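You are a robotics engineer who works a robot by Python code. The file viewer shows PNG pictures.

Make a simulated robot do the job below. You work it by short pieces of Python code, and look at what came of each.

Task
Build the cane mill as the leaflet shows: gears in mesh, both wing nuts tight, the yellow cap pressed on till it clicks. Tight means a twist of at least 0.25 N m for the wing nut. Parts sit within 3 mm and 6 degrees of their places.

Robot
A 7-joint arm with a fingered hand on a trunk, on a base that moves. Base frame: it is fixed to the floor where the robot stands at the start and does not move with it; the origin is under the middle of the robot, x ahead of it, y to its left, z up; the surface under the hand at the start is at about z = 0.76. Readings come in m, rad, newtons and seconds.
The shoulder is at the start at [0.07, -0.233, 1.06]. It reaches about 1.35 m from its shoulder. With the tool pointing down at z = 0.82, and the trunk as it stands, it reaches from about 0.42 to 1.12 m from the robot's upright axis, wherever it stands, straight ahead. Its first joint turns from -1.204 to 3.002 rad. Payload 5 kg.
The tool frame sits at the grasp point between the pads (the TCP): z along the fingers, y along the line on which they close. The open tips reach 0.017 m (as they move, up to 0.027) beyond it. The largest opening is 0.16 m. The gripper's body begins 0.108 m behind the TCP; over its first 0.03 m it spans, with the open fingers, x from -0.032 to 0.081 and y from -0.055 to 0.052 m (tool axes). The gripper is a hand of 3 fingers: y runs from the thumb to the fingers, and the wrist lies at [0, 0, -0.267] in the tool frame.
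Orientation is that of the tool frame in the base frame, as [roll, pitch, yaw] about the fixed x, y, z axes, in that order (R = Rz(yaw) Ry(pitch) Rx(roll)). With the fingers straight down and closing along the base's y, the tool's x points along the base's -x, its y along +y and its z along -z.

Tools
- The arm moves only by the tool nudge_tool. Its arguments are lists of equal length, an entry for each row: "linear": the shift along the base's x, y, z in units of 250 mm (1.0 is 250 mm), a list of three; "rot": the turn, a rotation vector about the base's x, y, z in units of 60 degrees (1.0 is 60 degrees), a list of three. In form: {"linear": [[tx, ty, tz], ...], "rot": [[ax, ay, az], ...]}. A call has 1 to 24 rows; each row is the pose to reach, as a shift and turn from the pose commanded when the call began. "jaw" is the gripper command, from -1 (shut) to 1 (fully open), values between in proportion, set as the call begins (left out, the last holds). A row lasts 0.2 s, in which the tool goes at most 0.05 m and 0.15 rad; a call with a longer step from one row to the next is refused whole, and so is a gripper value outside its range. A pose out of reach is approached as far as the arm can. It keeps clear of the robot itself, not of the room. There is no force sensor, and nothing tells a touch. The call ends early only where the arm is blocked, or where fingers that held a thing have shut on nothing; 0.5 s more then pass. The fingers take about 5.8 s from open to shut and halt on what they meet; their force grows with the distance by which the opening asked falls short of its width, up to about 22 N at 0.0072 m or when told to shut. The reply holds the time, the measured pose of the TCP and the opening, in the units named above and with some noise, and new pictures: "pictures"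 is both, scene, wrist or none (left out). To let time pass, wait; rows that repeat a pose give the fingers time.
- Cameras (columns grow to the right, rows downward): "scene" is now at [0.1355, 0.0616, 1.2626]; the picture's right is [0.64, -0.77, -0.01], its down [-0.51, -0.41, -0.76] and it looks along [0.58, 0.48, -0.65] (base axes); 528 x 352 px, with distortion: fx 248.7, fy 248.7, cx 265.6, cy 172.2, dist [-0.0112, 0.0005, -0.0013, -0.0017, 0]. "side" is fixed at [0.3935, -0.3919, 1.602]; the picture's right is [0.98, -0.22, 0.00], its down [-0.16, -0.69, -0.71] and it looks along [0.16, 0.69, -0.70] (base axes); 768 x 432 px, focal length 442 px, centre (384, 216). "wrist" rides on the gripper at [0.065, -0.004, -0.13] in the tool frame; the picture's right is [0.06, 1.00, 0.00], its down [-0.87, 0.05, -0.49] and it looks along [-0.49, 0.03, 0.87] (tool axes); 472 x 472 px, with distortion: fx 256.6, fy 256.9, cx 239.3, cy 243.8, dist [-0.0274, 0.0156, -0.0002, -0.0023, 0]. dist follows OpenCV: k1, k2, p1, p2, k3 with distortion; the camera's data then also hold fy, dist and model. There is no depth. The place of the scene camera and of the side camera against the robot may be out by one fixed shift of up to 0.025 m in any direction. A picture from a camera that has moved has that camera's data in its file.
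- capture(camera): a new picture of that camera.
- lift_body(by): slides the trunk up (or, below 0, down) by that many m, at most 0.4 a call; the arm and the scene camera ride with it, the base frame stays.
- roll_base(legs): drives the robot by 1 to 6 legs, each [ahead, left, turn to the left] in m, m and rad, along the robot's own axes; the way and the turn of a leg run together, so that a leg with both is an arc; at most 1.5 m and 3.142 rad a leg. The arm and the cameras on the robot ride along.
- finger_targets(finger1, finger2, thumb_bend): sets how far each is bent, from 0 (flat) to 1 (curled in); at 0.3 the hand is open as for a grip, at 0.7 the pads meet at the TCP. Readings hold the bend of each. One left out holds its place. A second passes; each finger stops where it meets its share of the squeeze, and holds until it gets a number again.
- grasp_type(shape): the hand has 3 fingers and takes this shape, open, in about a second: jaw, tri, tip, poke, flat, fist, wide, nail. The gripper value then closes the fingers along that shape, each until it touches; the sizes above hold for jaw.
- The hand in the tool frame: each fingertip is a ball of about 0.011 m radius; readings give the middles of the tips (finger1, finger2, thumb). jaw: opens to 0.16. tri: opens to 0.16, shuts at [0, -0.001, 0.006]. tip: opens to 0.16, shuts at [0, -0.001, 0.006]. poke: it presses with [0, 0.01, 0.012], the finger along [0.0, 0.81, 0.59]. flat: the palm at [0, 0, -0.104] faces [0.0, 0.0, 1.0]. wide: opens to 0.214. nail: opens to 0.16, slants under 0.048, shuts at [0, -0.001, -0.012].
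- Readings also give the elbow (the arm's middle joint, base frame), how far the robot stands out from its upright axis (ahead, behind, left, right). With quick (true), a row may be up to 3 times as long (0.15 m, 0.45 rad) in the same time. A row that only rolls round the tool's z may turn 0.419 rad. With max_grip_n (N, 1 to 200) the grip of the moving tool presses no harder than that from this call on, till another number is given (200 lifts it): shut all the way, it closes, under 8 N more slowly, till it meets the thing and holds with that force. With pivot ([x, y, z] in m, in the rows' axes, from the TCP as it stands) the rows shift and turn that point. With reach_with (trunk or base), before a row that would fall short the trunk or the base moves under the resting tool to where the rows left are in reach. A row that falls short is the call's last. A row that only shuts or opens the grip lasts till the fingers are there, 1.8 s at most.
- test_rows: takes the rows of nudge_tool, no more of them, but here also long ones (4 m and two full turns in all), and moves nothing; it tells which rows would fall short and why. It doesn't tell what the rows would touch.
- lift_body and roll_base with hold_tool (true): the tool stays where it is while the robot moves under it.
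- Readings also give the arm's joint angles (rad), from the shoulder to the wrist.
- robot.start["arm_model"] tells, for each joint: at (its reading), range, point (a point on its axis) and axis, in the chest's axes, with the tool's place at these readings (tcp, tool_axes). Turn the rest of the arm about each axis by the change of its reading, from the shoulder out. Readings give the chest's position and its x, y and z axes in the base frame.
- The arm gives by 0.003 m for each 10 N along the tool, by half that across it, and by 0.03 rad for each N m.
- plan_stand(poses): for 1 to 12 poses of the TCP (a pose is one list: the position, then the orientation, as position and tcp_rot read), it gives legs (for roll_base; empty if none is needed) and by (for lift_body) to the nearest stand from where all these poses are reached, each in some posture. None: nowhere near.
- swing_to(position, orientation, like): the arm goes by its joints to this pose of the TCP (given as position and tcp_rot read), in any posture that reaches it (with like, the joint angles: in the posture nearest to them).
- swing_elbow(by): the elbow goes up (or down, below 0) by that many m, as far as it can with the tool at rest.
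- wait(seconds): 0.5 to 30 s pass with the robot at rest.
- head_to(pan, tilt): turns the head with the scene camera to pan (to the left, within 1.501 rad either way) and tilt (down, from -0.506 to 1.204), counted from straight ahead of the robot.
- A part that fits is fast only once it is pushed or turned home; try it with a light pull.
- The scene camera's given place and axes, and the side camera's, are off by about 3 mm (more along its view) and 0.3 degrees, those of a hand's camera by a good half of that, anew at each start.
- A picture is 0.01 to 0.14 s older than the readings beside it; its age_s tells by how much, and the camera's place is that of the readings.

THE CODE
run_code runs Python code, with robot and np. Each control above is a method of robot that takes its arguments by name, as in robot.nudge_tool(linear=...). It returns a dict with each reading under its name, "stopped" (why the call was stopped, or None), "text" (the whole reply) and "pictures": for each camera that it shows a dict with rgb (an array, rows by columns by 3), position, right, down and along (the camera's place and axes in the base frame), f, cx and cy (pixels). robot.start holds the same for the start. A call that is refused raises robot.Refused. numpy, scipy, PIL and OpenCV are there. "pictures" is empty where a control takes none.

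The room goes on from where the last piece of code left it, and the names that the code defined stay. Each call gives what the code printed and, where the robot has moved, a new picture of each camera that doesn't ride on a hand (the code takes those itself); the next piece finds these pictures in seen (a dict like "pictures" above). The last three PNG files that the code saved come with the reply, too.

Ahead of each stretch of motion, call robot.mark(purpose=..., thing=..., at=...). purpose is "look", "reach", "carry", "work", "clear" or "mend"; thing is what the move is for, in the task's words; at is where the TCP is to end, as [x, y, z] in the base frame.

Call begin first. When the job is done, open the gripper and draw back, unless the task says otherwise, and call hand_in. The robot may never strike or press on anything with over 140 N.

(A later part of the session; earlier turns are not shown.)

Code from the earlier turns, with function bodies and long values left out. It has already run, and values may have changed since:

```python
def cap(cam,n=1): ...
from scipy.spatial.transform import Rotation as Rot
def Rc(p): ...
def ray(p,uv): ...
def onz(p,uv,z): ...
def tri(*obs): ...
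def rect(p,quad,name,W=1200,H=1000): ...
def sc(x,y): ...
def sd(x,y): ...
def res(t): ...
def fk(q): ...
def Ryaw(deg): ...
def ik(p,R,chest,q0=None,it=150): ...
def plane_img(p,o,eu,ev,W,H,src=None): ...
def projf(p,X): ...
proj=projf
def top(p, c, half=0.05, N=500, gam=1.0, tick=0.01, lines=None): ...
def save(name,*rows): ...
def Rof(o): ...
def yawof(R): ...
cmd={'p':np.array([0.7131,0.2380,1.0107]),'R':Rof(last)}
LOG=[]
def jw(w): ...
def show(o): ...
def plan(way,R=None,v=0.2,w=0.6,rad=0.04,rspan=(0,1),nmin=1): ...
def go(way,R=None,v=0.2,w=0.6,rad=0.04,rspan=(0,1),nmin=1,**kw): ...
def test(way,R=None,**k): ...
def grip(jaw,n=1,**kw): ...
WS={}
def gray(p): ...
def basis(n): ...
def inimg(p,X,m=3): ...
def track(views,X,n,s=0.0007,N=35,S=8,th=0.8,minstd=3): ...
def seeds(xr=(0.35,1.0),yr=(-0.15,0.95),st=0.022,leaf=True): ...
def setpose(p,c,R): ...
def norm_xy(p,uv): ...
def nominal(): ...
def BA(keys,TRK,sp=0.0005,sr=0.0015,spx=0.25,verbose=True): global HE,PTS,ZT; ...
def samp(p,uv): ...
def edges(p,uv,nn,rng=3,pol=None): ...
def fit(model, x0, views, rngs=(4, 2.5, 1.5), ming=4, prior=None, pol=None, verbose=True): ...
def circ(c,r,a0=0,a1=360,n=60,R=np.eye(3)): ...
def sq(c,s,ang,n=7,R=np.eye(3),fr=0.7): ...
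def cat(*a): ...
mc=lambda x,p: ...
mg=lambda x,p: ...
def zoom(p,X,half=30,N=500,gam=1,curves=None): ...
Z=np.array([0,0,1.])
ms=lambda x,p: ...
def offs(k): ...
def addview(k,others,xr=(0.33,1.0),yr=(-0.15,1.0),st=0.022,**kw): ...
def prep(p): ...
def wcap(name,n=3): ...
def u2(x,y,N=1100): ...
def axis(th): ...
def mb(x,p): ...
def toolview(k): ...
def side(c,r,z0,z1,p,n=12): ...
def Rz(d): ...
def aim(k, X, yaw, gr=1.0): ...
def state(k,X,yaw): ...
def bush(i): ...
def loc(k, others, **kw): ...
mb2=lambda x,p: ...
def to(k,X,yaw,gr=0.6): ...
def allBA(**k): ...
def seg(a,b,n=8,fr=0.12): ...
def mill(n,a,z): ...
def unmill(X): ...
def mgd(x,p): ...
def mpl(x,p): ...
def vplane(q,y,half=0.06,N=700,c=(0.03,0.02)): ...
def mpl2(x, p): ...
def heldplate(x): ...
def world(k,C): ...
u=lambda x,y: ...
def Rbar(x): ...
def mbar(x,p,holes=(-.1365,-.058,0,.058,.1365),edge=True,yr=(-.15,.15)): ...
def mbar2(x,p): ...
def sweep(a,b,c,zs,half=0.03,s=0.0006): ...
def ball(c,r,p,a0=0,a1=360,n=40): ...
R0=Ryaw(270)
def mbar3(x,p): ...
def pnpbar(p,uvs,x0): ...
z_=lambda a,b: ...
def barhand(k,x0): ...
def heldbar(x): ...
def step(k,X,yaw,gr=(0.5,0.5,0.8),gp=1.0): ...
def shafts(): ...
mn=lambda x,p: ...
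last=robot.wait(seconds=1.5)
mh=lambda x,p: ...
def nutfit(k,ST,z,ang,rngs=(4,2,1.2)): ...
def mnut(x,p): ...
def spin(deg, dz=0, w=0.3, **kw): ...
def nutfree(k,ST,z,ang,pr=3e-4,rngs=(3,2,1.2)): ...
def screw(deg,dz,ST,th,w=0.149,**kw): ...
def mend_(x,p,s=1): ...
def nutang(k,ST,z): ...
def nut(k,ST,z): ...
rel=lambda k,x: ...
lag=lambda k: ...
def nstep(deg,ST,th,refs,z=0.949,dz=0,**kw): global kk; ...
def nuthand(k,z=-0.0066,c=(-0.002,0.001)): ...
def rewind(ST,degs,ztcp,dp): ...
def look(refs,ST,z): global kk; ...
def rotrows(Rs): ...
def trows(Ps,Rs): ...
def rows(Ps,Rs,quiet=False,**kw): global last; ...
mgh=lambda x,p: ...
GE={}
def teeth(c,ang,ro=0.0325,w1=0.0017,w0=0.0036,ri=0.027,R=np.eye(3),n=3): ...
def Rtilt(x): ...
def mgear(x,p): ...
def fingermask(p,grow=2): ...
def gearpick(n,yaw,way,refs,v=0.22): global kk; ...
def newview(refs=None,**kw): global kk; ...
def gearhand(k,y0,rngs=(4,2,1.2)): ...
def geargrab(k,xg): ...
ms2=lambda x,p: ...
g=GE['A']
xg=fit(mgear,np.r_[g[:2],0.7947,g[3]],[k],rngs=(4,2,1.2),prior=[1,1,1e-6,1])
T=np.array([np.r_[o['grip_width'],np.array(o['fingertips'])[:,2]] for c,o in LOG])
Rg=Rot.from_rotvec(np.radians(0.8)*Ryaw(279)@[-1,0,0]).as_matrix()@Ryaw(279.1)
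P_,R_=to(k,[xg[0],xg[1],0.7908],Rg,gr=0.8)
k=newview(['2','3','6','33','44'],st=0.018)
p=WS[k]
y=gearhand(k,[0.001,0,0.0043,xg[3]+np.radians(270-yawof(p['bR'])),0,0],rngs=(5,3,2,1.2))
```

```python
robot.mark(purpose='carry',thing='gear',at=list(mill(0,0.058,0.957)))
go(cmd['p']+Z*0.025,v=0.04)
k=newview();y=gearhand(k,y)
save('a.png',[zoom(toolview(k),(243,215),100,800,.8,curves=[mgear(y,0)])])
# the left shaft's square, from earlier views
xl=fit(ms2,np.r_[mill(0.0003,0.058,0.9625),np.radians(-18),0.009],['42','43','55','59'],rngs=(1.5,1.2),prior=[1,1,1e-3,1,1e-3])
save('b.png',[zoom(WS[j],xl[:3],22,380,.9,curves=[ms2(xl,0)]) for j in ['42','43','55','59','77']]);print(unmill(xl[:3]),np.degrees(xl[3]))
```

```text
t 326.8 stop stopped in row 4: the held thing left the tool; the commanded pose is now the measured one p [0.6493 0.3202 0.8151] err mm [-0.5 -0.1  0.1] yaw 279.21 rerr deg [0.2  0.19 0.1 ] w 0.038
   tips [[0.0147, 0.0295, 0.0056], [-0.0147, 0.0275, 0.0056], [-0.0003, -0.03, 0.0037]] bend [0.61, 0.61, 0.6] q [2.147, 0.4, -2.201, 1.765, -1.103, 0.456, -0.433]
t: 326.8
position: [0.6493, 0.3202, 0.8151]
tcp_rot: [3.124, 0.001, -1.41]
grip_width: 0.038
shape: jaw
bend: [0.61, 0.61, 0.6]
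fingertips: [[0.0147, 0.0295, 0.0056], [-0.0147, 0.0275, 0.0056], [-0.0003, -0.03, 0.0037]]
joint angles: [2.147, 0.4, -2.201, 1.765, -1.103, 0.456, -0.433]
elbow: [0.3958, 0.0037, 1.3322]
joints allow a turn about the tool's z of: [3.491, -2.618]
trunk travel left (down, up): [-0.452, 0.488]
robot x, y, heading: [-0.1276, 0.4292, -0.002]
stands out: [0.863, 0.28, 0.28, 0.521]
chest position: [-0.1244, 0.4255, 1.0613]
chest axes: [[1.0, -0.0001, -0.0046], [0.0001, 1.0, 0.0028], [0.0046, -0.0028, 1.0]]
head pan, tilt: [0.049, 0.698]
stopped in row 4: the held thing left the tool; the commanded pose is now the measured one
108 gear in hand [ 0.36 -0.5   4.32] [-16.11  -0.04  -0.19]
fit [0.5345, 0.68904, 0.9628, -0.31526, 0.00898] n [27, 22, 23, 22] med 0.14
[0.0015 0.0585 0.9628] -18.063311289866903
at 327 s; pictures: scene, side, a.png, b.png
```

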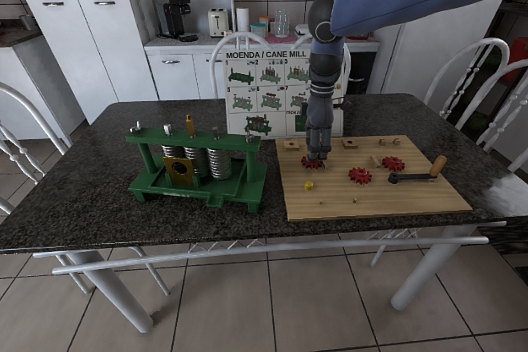

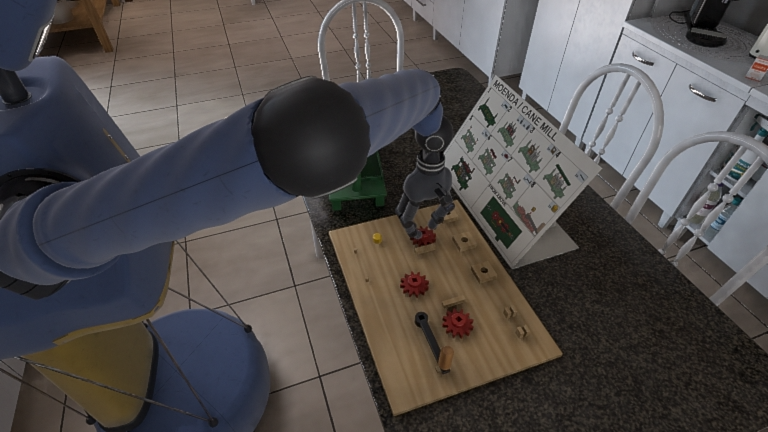

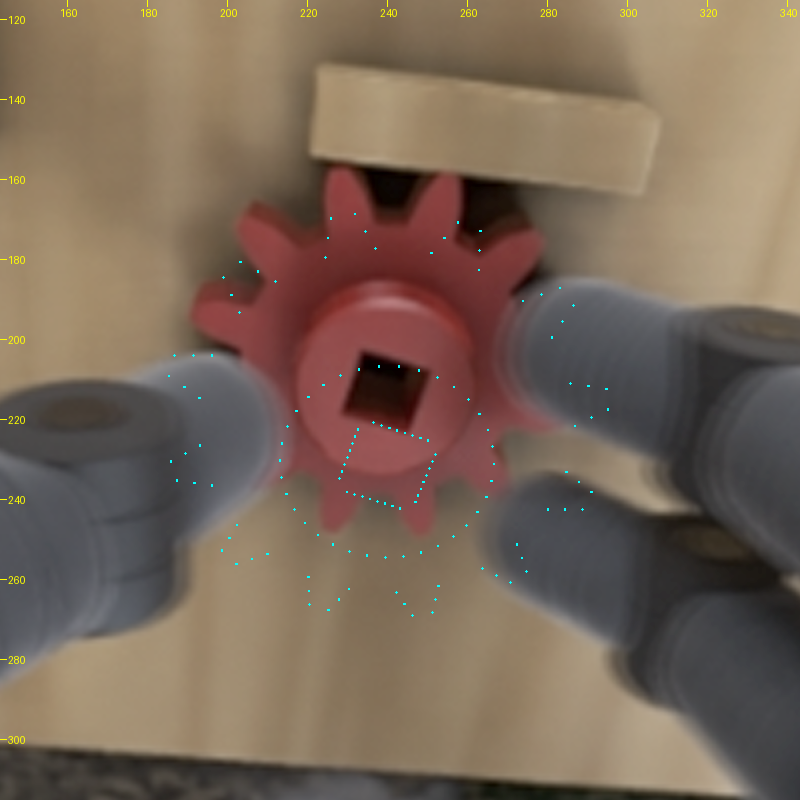

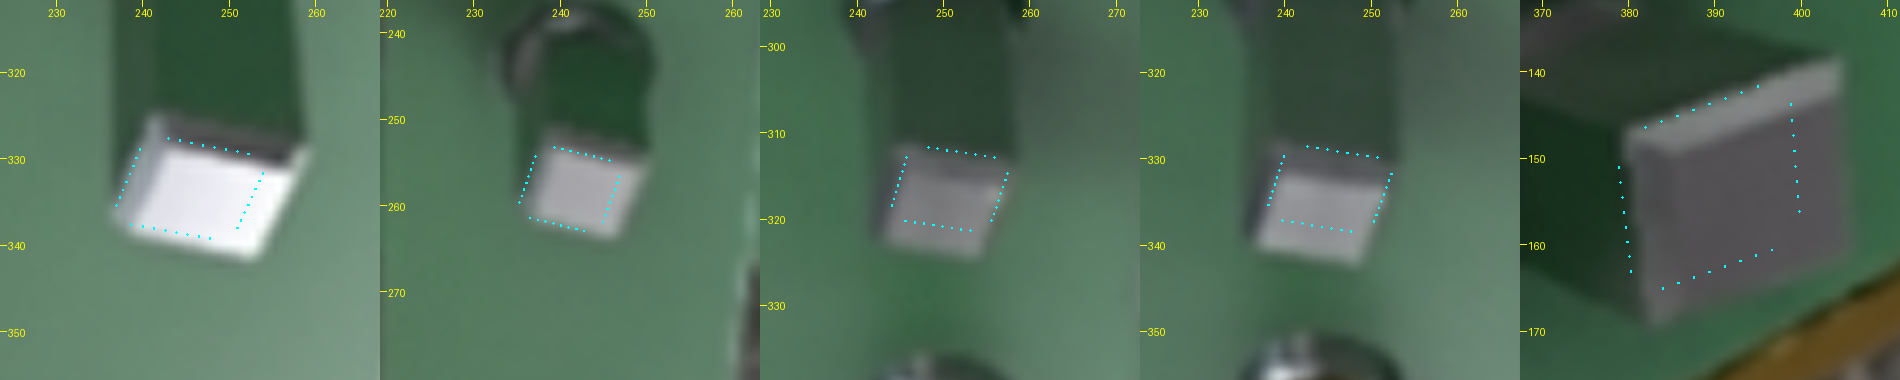

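```python
for c,o in LOG[-10:]:
    print(o['t'],np.round(c['p'],4),o['position'],o['grip_width'],o['fingertips'],o['bend'])
o=robot.capture(camera='wrist');print(o['text'])
g=xg
def gm(z0=0.7728,z1=0.7847,z2=0.7947):
    return [teeth(np.r_[g[:2],z1],g[3],ro=.0335,w1=.0014,w0=.0035),teeth(np.r_[g[:2],z0],g[3],ro=.0335,w1=.0014,w0=.0035),cat(circ(np.r_[g[:2],z2],.015),circ(np.r_[g[:2],z1],.015))]
vs=[]
for j,p in WS.items():
    uv=proj(p,g[:3])[0];d=np.linalg.norm(p['position']-g[:3])
    if 30<uv[0]<440 and 20<uv[1]<400 and d<.3 and (g[:3]-p['position'])@p['along']>0: vs.append(j);print(j,uv.round(),round(d,3),np.round(p['position']-g[:3],3))
```

```text
309.3 [0.5131 0.4898 0.9563] [0.5117, 0.4899, 0.9563] 0.0458 [[0.0148, 0.0331, 0.0059], [-0.0156, 0.0342, 0.0053], [-0.0004, -0.0345, 0.0054]] [0.59, 0.58, 0.59]
314.4 [0.6527 0.3198 0.8275] [0.6527, 0.3206, 0.8268] 0.0389 [[0.0148, 0.0291, 0.0066], [-0.0155, 0.0301, 0.0067], [0.0003, -0.0313, 0.0057]] [0.61, 0.6, 0.6]
315.5 [0.6529 0.3207 0.8043] [0.6527, 0.3215, 0.804] 0.0319 [[0.0154, 0.026, 0.0065], [-0.0148, 0.0261, 0.0061], [-0.0002, -0.0279, 0.006]] [0.62, 0.62, 0.62]
317.2 [0.6529 0.3207 0.8043] [0.6524, 0.3216, 0.8056] 0.0189 [[0.0152, 0.0179, 0.0058], [-0.0149, 0.0185, 0.0056], [0.0004, -0.0185, 0.0038]] [0.66, 0.67, 0.65]
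317.8 [0.6529 0.3207 0.8013] [0.6526, 0.3217, 0.8051] 0.019 [[0.0154, 0.0187, 0.006], [-0.0149, 0.0185, 0.0056], [0.0004, -0.0185, 0.0038]] [0.66, 0.67, 0.65]
319.2 [0.6529 0.3207 0.8313] [0.6529, 0.3214, 0.8311] 0.003 [[0.015, 0.0121, 0.0074], [-0.0155, 0.0119, 0.007], [0.0003, -0.0129, 0.0047]] [0.69, 0.69, 0.69]
322.5 [0.6504 0.32   0.8156] [0.6507, 0.3211, 0.8172] 0.0745 [[0.015, 0.0482, 0.0076], [-0.0146, 0.0479, 0.0064], [0.0004, -0.0492, 0.0045]] [0.51, 0.51, 0.52]
323.8 [0.6498 0.3203 0.79  ] [0.6497, 0.3211, 0.7891] 0.0746 [[0.015, 0.0482, 0.0076], [-0.0146, 0.0479, 0.0064], [0.0004, -0.0492, 0.0045]] [0.51, 0.51, 0.51]
325.7 [0.6498 0.3203 0.79  ] [0.6496, 0.3212, 0.7893] 0.0543 [[0.0153, 0.037, 0.006], [-0.0151, 0.0358, 0.006], [0.0008, -0.0404, 0.0047]] [0.57, 0.57, 0.56]
326.8 [0.6498 0.3203 0.815 ] [0.6493, 0.3202, 0.8151] 0.038 [[0.0147, 0.0295, 0.0056], [-0.0147, 0.0275, 0.0056], [-0.0003, -0.03, 0.0037]] [0.61, 0.61, 0.6]
taken
4 [370. 119.] 0.211 [ 0.089 -0.003  0.191]
5 [371. 119.] 0.21 [ 0.089 -0.004  0.19 ]
12 [342. 252.] 0.241 [ 0.103 -0.104  0.191]
13 [342. 253.] 0.24 [ 0.103 -0.104  0.19 ]
101 [244. 210.] 0.175 [ 0.017 -0.063  0.162]
102 [244. 221.] 0.155 [ 0.016 -0.062  0.14 ]
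103 [244. 206.] 0.179 [ 0.017 -0.062  0.167]
104 [245. 205.] 0.179 [ 0.017 -0.061  0.167]
105 [241. 215.] 0.165 [ 0.014 -0.063  0.152]
106 [239. 232.] 0.141 [ 0.015 -0.062  0.126]
107 [239. 231.] 0.142 [ 0.016 -0.062  0.126]
108 [238. 216.] 0.164 [ 0.016 -0.063  0.151]
at 328 s; pictures: none, as the robot has not moved
```

```python
save('a.png',[zoom(WS[j],np.r_[g[:2],.785],h,800,.7,curves=gm()) for j,h in [('4',55),('12',50)]])
p=WS['107'];q=p
tb=[ball(p['bp']+p['bR']@t,r,p)[0] for t,r in zip(p['tips'],[.011,.011,.012])]
save('b.png',[zoom(WS['107'],(243,220),90,1100,.7,curves=gm()+tb)])
s=cap('scene',4);sd=cap('side',4)
save('c.png',[zoom(s,(360,175),30,700,.8),zoom(sd,(414,284),30,700,.8)])
```

```text
at 328 s; pictures: a.png, b.png, c.png
```

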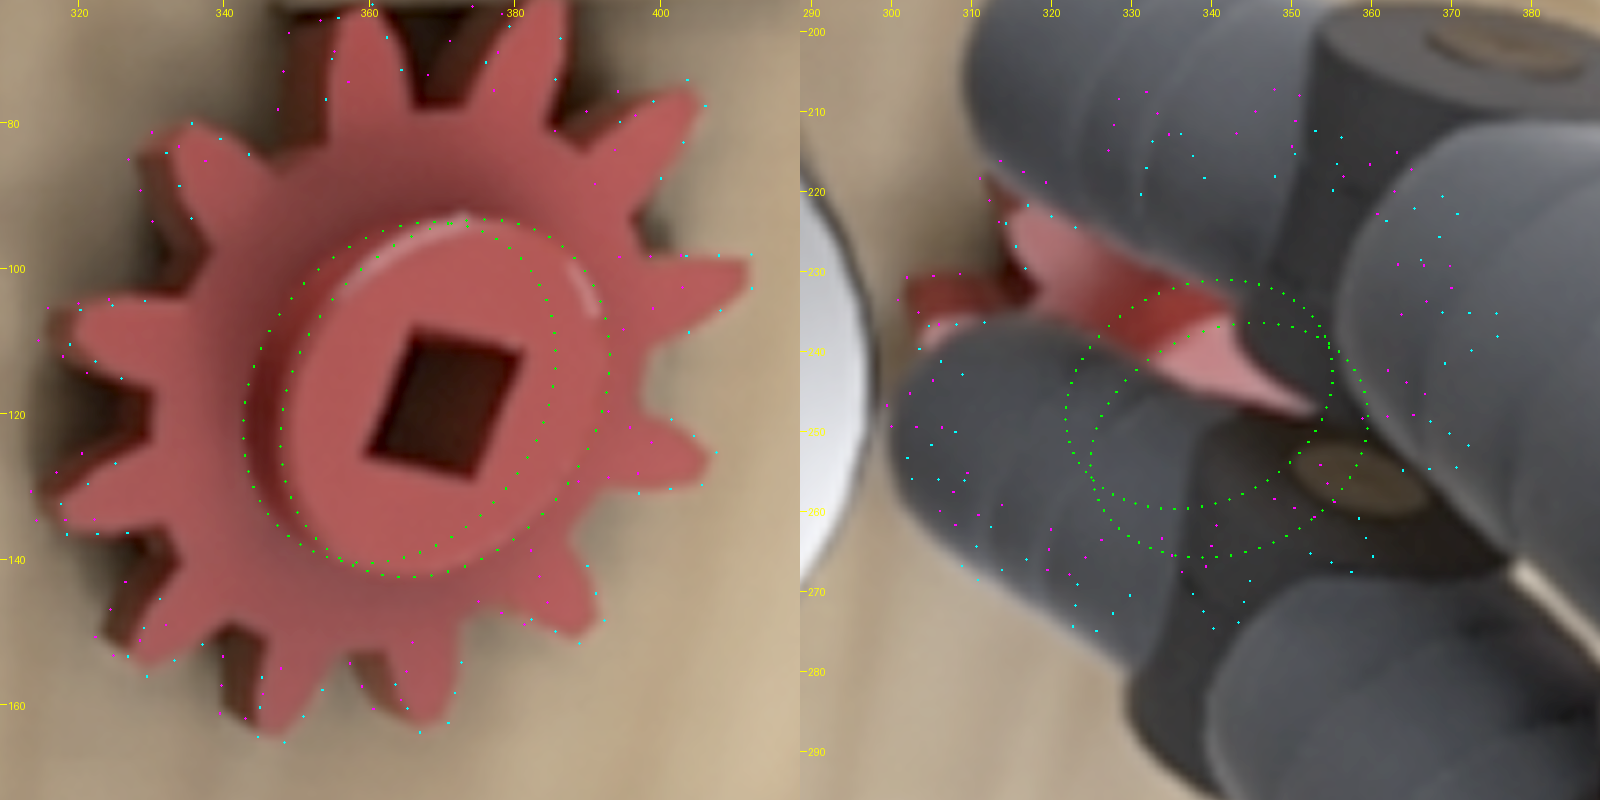

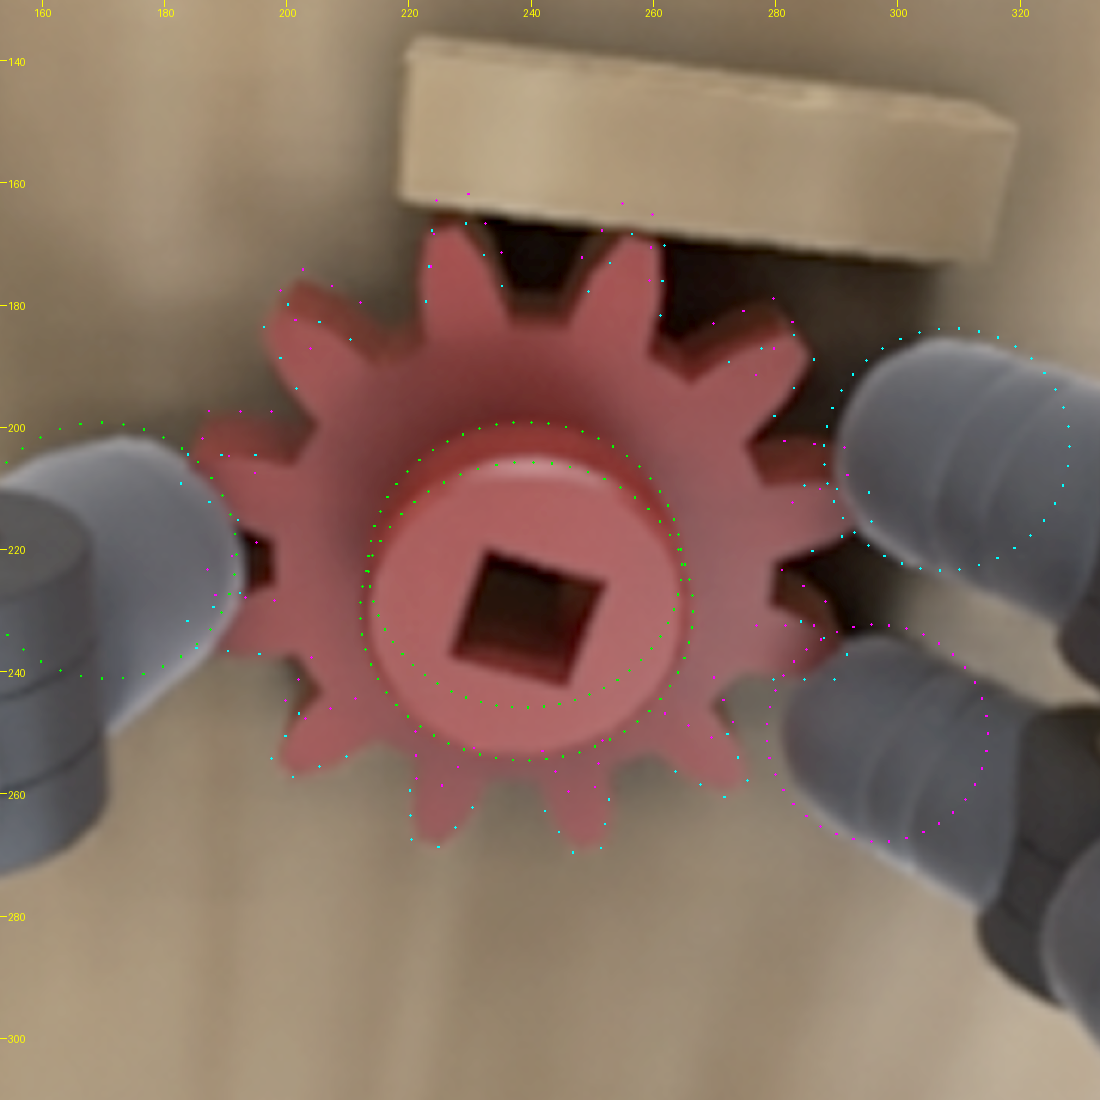

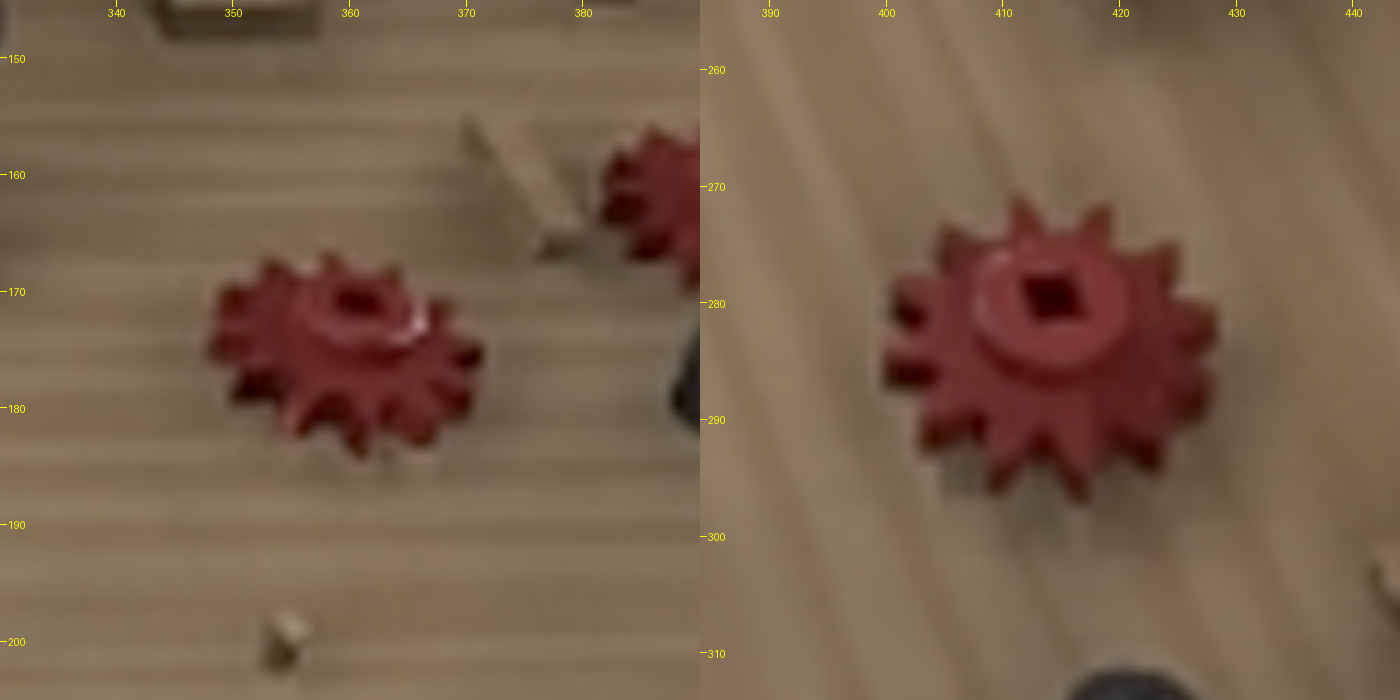

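```python
def mt(x,p):
    # tooth flanks (both), radii 26..32 ; x=[cx,cy,z,ang,w0,w1]
    X,T=teeth(x[:3],x[3],ro=.0315,ri=.0265,w0=x[4],w1=x[5],n=4);return X,T
for vs_ in (['4','101'],['5','101'],['4','105'],['4','106']):
    xt=fit(mt,np.r_[g[:2],.7835,g[3],.0035,.002],vs_,rngs=(2,1.2,1.0),prior=[1,1,1,1,1,1])
    xh=fit(mgh,np.r_[g[:2],.7947,g[3],.0115,.0147],vs_,rngs=(2,1.2,1.0),prior=[1,1,1,1,1,1])
ims=[]
for z in (.7808,.7828,.7848):
    a=top(WS['4'],np.r_[g[:2],z],.04,600);b=top(WS['101'],np.r_[g[:2],z],.04,600)
    ims.append(np.dstack([a[...,0],b[...,0],b[...,0]]))
save('a.png',ims)
```

```text
fit [0.65029, 0.32043, 0.78446, -0.11013, 0.0037, 0.00207] n [95, 69] med 0.14
fit [0.65029, 0.32048, 0.79485, -0.11316, 0.01126, 0.01477] n [65, 56] med 0.12
fit [0.65045, 0.32034, 0.78456, -0.10948, 0.00357, 0.00212] n [95, 69] med 0.16
fit [0.65003, 0.32034, 0.79368, -0.11721, 0.01131, 0.01488] n [65, 59] med 0.12
fit [0.65032, 0.32047, 0.78457, -0.10614, 0.00362, 0.00212] n [95, 93] med 0.15
fit [0.65025, 0.32048, 0.79489, -0.10587, 0.01127, 0.01422] n [56, 62] med 0.12
fit [0.65023, 0.32043, 0.78453, -0.10658, 0.00362, 0.00216] n [95, 96] med 0.16
fit [0.65011, 0.32049, 0.79473, -0.09688, 0.01133, 0.01434] n [56, 61] med 0.1
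at 328 s; pictures: a.png
```

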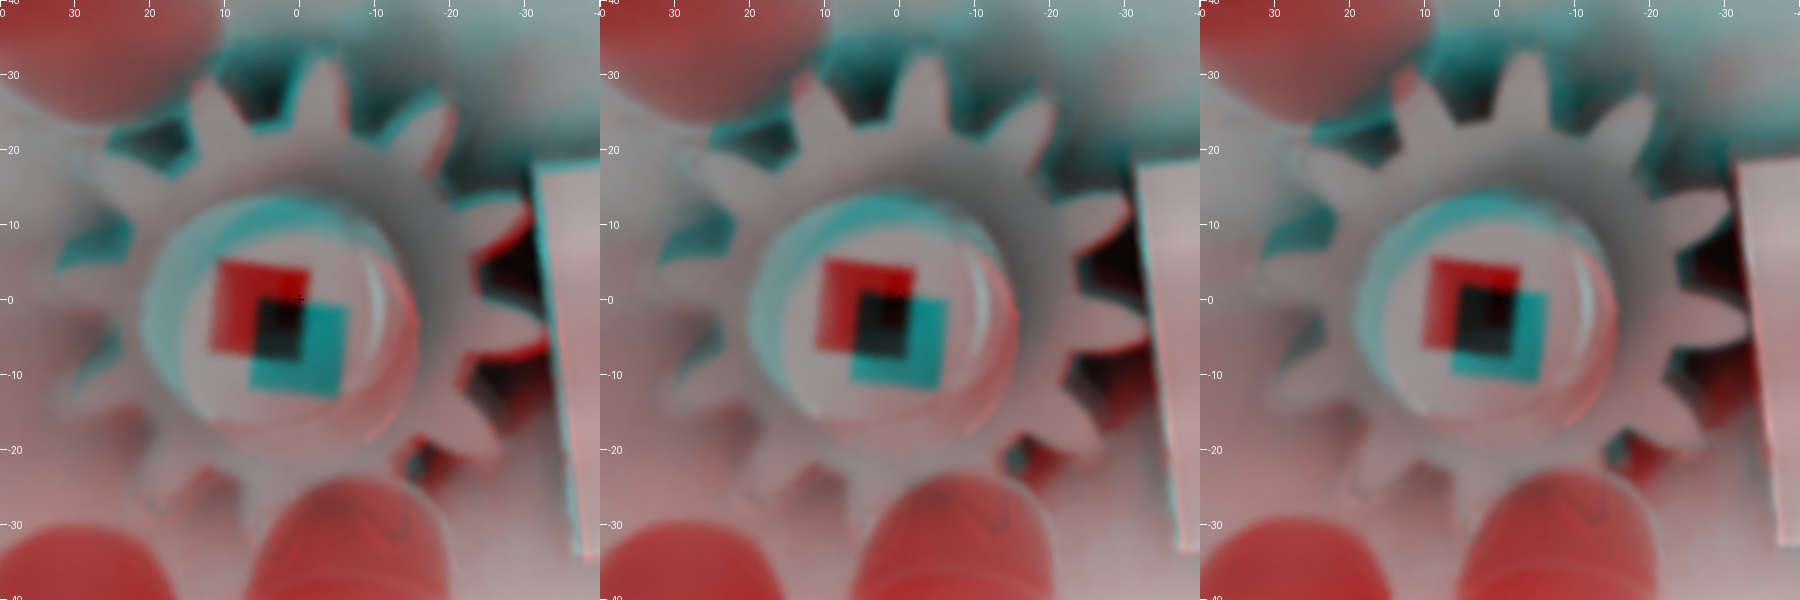

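```python
cmd['p']=np.array(last['position']); cmd['R']=Rof(last)
robot.mark(purpose='mend',thing='gear',at=[g[0],g[1],0.795])
go([g[0]+0.001,g[1],0.832],279.0,v=0.06)
last=robot.grasp_type(shape='nail');print(last['text'])
go(cmd['p']-Z*0.004,nmin=20,jaw=jw(0.040))
k=newview(['2','3','6','33','44'],st=0.018);p=WS[k]
tb=[ball(p['bp']+p['bR']@t,r,p)[0] for t,r in zip(p['tips'],[.011,.011,.012])]
save('a.png',[zoom(p,(243,225),110,1000,.7,curves=tb)])
s=cap('scene',4);sd=cap('side',4)
save('c.png',[zoom(s,(318,145),30,700,.7),zoom(sd,(424,218),36,700,.7)])
```

```text
t 328.7 stop None p [0.6517 0.3231 0.8335] err mm [0.5 2.5 1.5] yaw 279.21 rerr deg [ 0.18 -0.01  0.21] w 0.0001
   tips [[0.0158, 0.0056, 0.0061], [-0.0151, 0.0052, 0.0054], [-0.0005, -0.0077, 0.0041]] bend [0.72, 0.72, 0.7] q [2.166, 0.407, -2.19, 1.768, -1.112, 0.456, -0.433]
t: 329.6
position: [0.6517, 0.3232, 0.8335]
tcp_rot: [-3.141, 0.003, -1.41]
grip_width: 0.1596
shape: nail
bend: [0.31, 0.32, 0.31]
fingertips: [[0.0156, 0.0874, 0.0085], [-0.0143, 0.0864, 0.008], [-0.0004, -0.0872, 0.0071]]
joint angles: [2.166, 0.407, -2.19, 1.77, -1.112, 0.456, -0.433]
elbow: [0.3899, 0.0001, 1.3384]
trunk travel left (down, up): [-0.452, 0.488]
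robot x, y, heading: [-0.1276, 0.4292, -0.002]
stands out: [0.885, 0.28, 0.28, 0.525]
chest position: [-0.1243, 0.4253, 1.0613]
chest axes: [[1.0, -0.0001, -0.0048], [0.0001, 1.0, 0.003], [0.0048, -0.003, 1.0]]
head pan, tilt: [0.049, 0.698]
t 336.1 stop None p [0.6508 0.321  0.8288] err mm [-0.4  0.4  0.8] yaw 279.21 rerr deg [ 0.18 -0.01  0.21] w 0.0401
   tips [[0.0147, 0.0303, -0.0121], [-0.0142, 0.0308, -0.0121], [0.0001, -0.0318, -0.0128]] bend [0.64, 0.64, 0.5] q [2.161, 0.41, -2.19, 1.773, -1.11, 0.449, -0.431]
tracks 109 82
loc 109 [-0.14  0.23 -0.28 -0.44  0.09 -0.08] med px 0.027
at 336 s; pictures: scene, side, a.png, c.png
```

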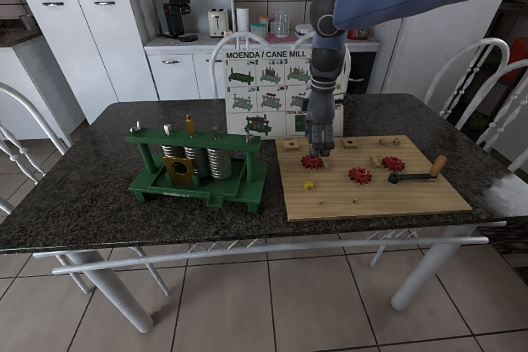

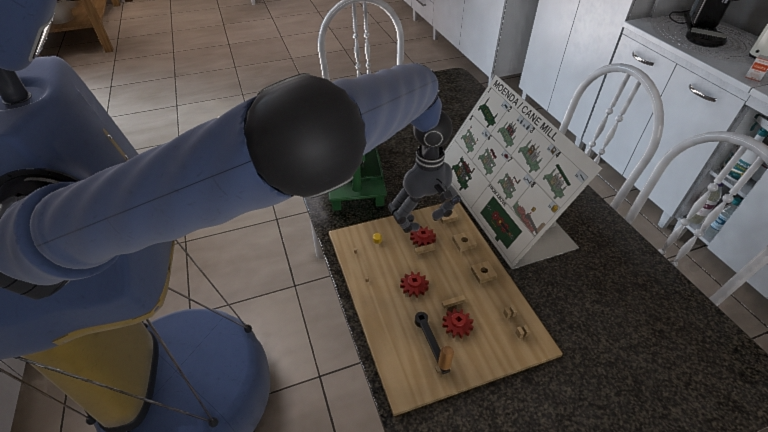

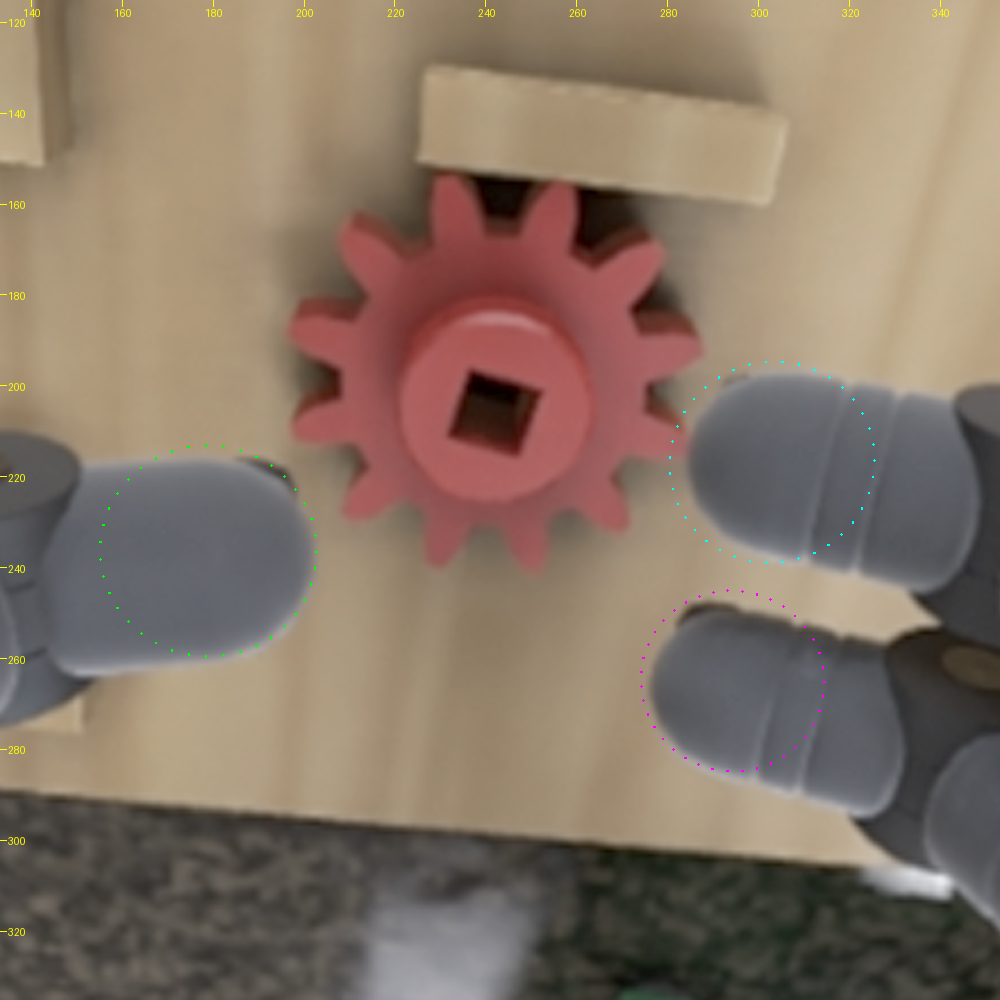

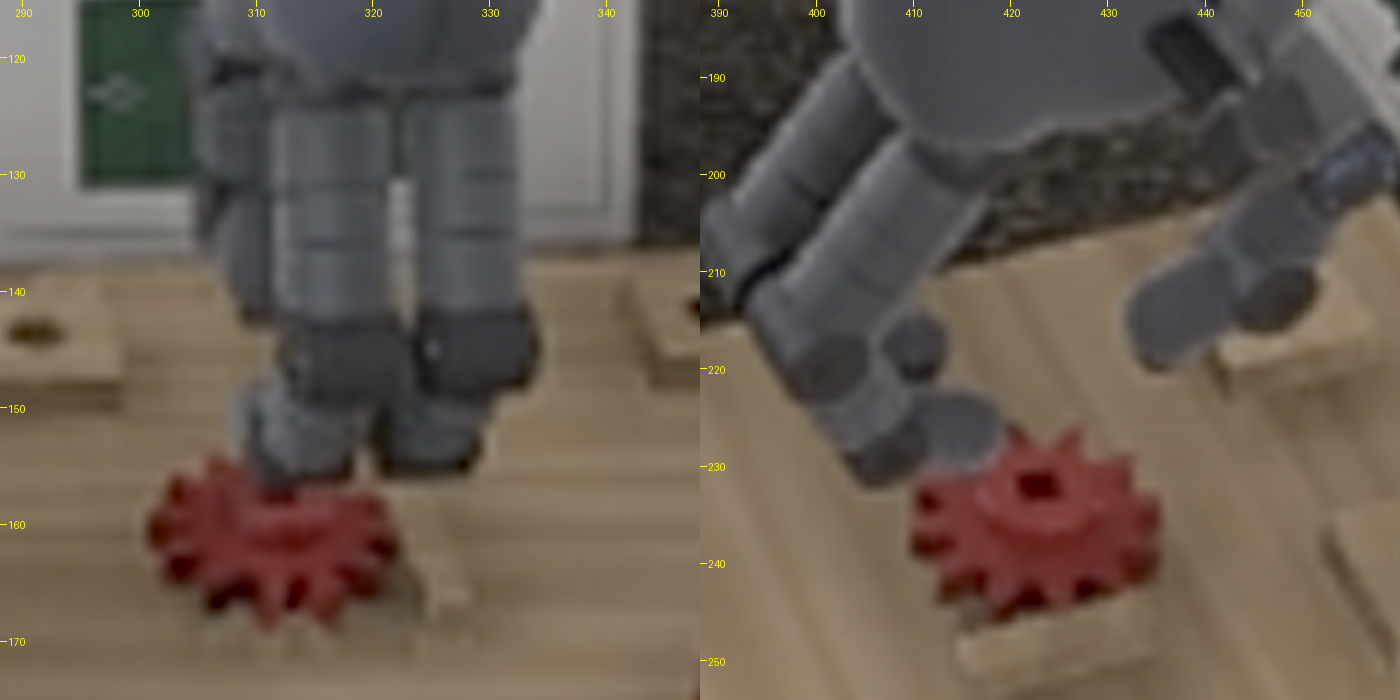

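```python
w8=cap('wrist',8);q=toolview(k);q['rgb']=w8['rgb']
save('a.png',[zoom(q,uv,22,600,.7) for uv in [(190,225),(294,207),(288,255)]])
s=cap('scene',8);sd=cap('side',8)
save('c.png',[zoom(s,(318,150),14,700,.6),zoom(sd,(425,220),22,700,.6)])
for uv in [(197,220),(285,249.5),(293,199.5)]:
    print([np.round(R0.T@onz(q,uv,-z)*1e3,1) for z in(-.004,0,.004)])
xg=fit(mgear,xg,[k],rngs=(3,2,1.2),prior=[1,1,1e-6,1])
print(robot.start.keys())
```

```text
[array([  6. , -23.9,  -4. ]), array([  4.1, -24.5,  -0. ]), array([  2.3, -25.1,   4. ])]
[array([-9.4, 26.2, -4. ]), array([-11.7,  27.2,   0. ]), array([-14. ,  28.2,   4. ])]
[array([20.7, 25.9, -4. ]), array([19.4, 26.9,  0. ]), array([18. , 27.8,  4. ])]
fit [0.65002, 0.31989, 0.7947, -0.08463] n [127] med 0.16
dict_keys(['stopped', 'text', 't', 'position', 'tcp_rot', 'grip_width', 'shape', 'bend', 'fingertips', 'joint angles', 'elbow', 'trunk travel left (down, up)', 'robot x, y, heading', 'stands out', 'chest position', 'chest axes', 'head pan, tilt', 'pictures', 'arm_model'])
at 336 s; pictures: a.png, c.png
```

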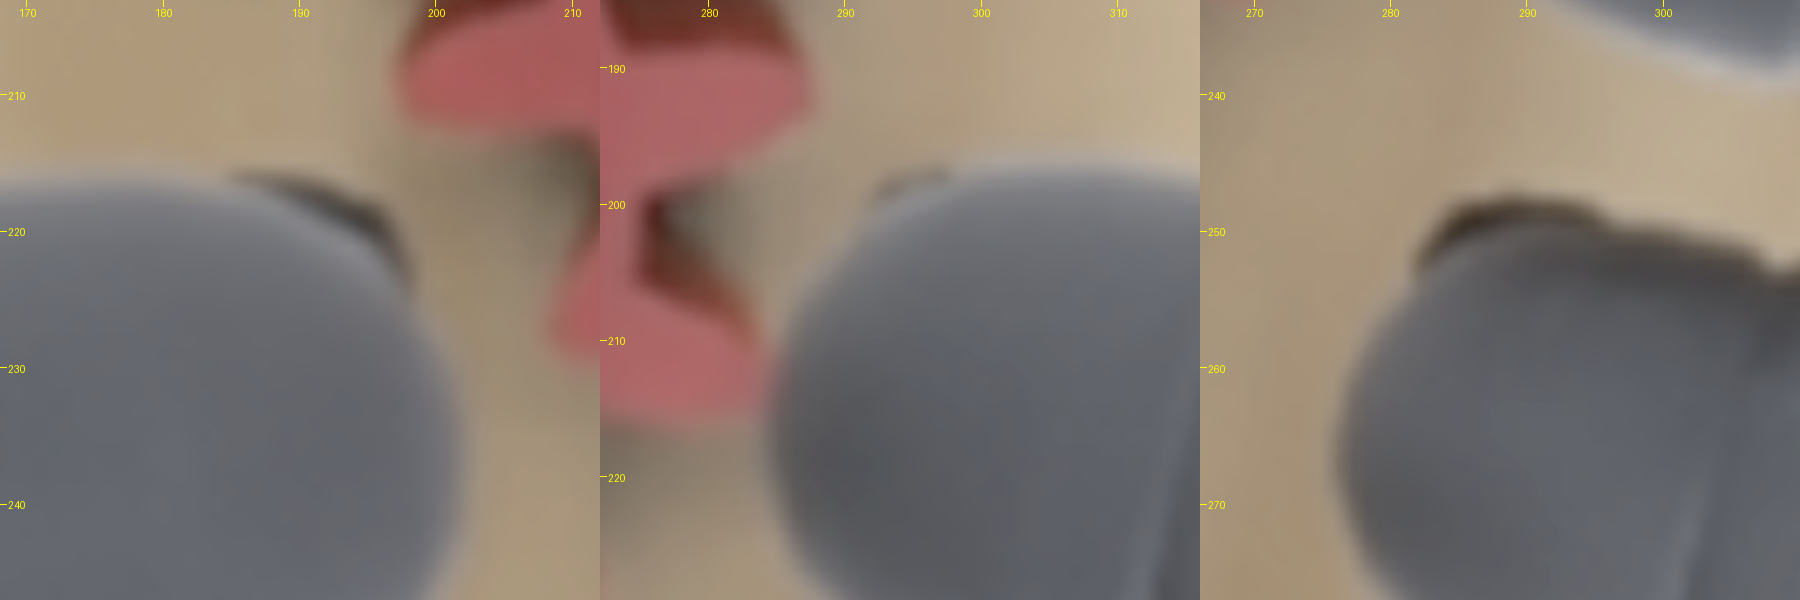

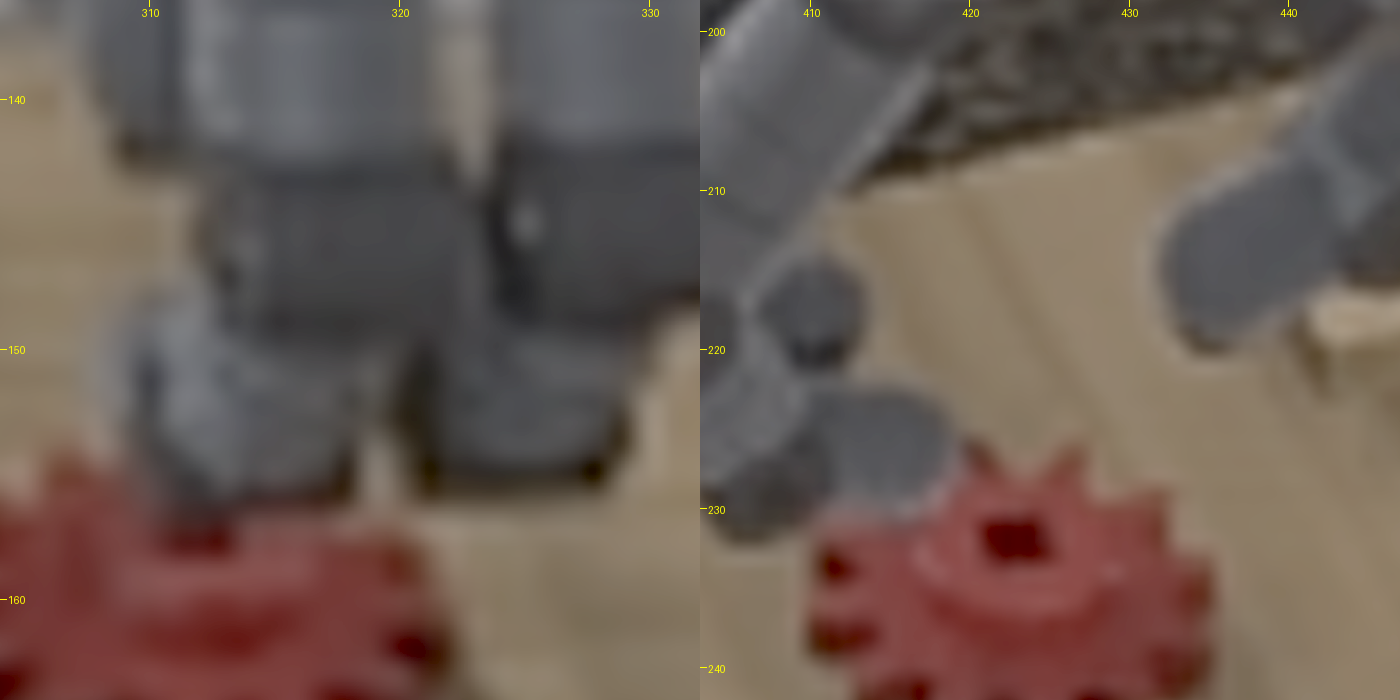

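```python
BREF=['2','3','6','33','44']
P_,R_=to(k,np.r_[xg[:2],0.7822]-Ryaw(280)@[0,0.002,0],280,gr=0.8)
go([P_+Z*0.008,P_],R_,v=0.04,jaw=jw(0.035))
k=newview(BREF,st=0.018);p=WS[k];print(p['bp'],np.degrees(Rot.from_matrix(p['bR']@Ryaw(280).T).as_rotvec()),[np.round(p['bp']+p['bR']@t,4) for t in p['tips']])
save('a.png',[zoom(WS[k],(243,235),90,900,.8,curves=[mgear(xg,0)])])
```

```text
t 338.1 stop None p [0.6527 0.3214 0.7817] err mm [ 0.2  1.6 -0.4] yaw 279.79 rerr deg [ 0.22  0.02 -0.02] w 0.0345
   tips [[0.0148, 0.0283, -0.0122], [-0.0145, 0.0271, -0.0109], [-0.0005, -0.0295, -0.0125]] bend [0.66, 0.66, 0.51] q [2.11, 0.401, -2.215, 1.772, -1.07, 0.4, -0.429]
tracks 110 35
loc 110 [ 0.08  0.08  1.03  0.48  0.79 -0.36] med px 0.043
[0.6527 0.3211 0.7829] [ 0.1326  0.1664 -0.2289] [array([0.6274, 0.3017, 0.7951]), array([0.6236, 0.3308, 0.7939]), array([0.6817, 0.3266, 0.7953])]
at 338 s; pictures: scene, side, a.png
```

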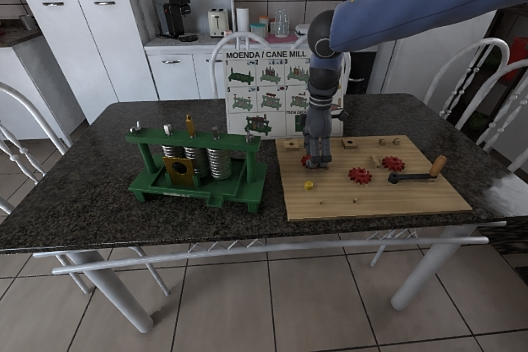

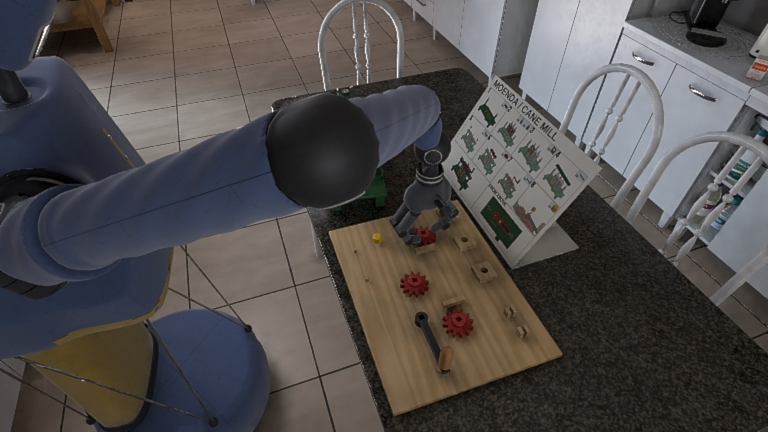

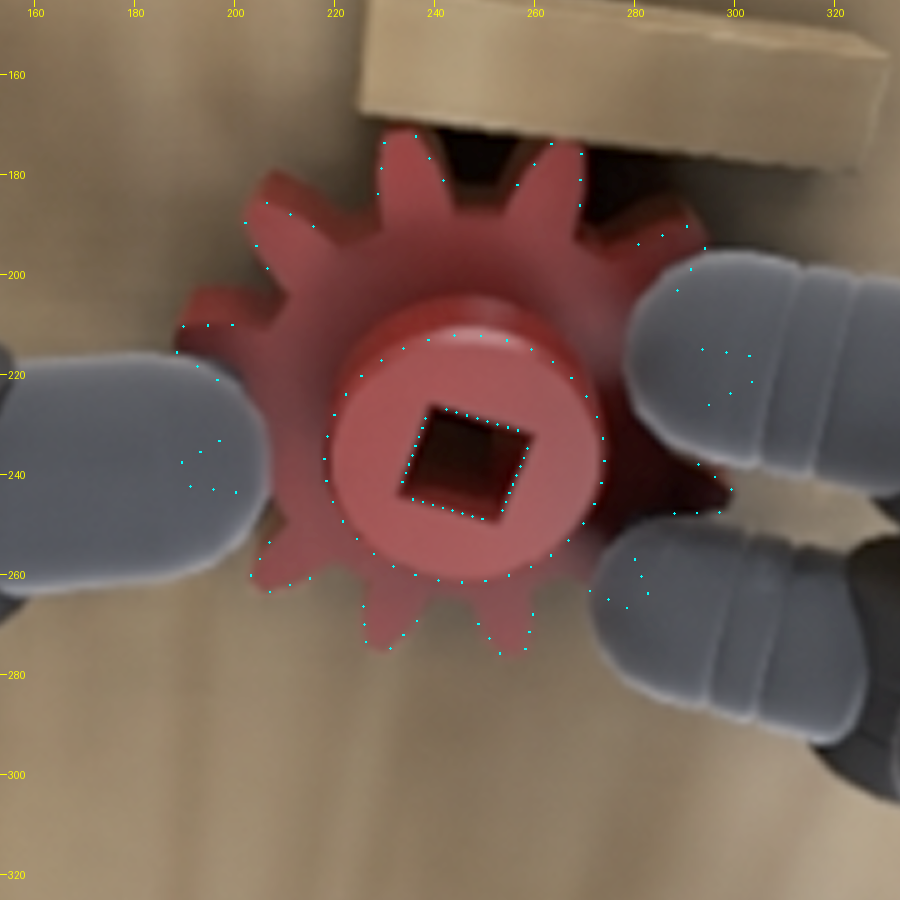

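```python
grip(-1,n=4,max_grip_n=6)
k=newview(BREF,st=0.018);p=WS[k];print(p['bp'],np.degrees(Rot.from_matrix(p['bR']@Ryaw(280).T).as_rotvec()),[np.round(p['bp']+p['bR']@t,4) for t in p['tips']])
y=gearhand(k,[-0.002,0,0.7947-p['bp'][2],xg[3]+np.radians(270-yawof(p['bR'])),0,0],rngs=(5,3,2,1.2))
print([np.linalg.norm((R0@t-y[:3])[:2]) for t in p['tips']])
save('a.png',[zoom(toolview(k),(243,235),90,800,.8,curves=[mgear(y,0)])])
```

```text
t 339.9 stop None p [0.6528 0.3213 0.7815] err mm [ 0.3  1.5 -0.6] yaw 279.67 rerr deg [ 0.22  0.02 -0.13] w 0.0199
   tips [[0.0151, 0.0204, -0.011], [-0.0152, 0.0202, -0.0119], [0.0, -0.0227, -0.0127]] bend [0.71, 0.71, 0.55] q [2.11, 0.401, -2.215, 1.772, -1.07, 0.4, -0.429]
tracks 111 35
loc 111 [-0.    0.09  1.01  0.54  0.63  0.2 ] med px 0.04
[0.6527 0.3211 0.7826] [ 0.1318  0.1501 -0.2658] [array([0.6352, 0.3027, 0.7936]), array([0.6303, 0.3326, 0.7946]), array([0.6751, 0.3249, 0.7953])]
111 gear in hand [-1.62 -0.64 12.08] [-14.53   0.12   0.08]
[np.float64(0.023702639547946477), np.float64(0.02442027908524673), np.float64(0.024325102485648804)]
at 340 s; pictures: scene, side, a.png
```

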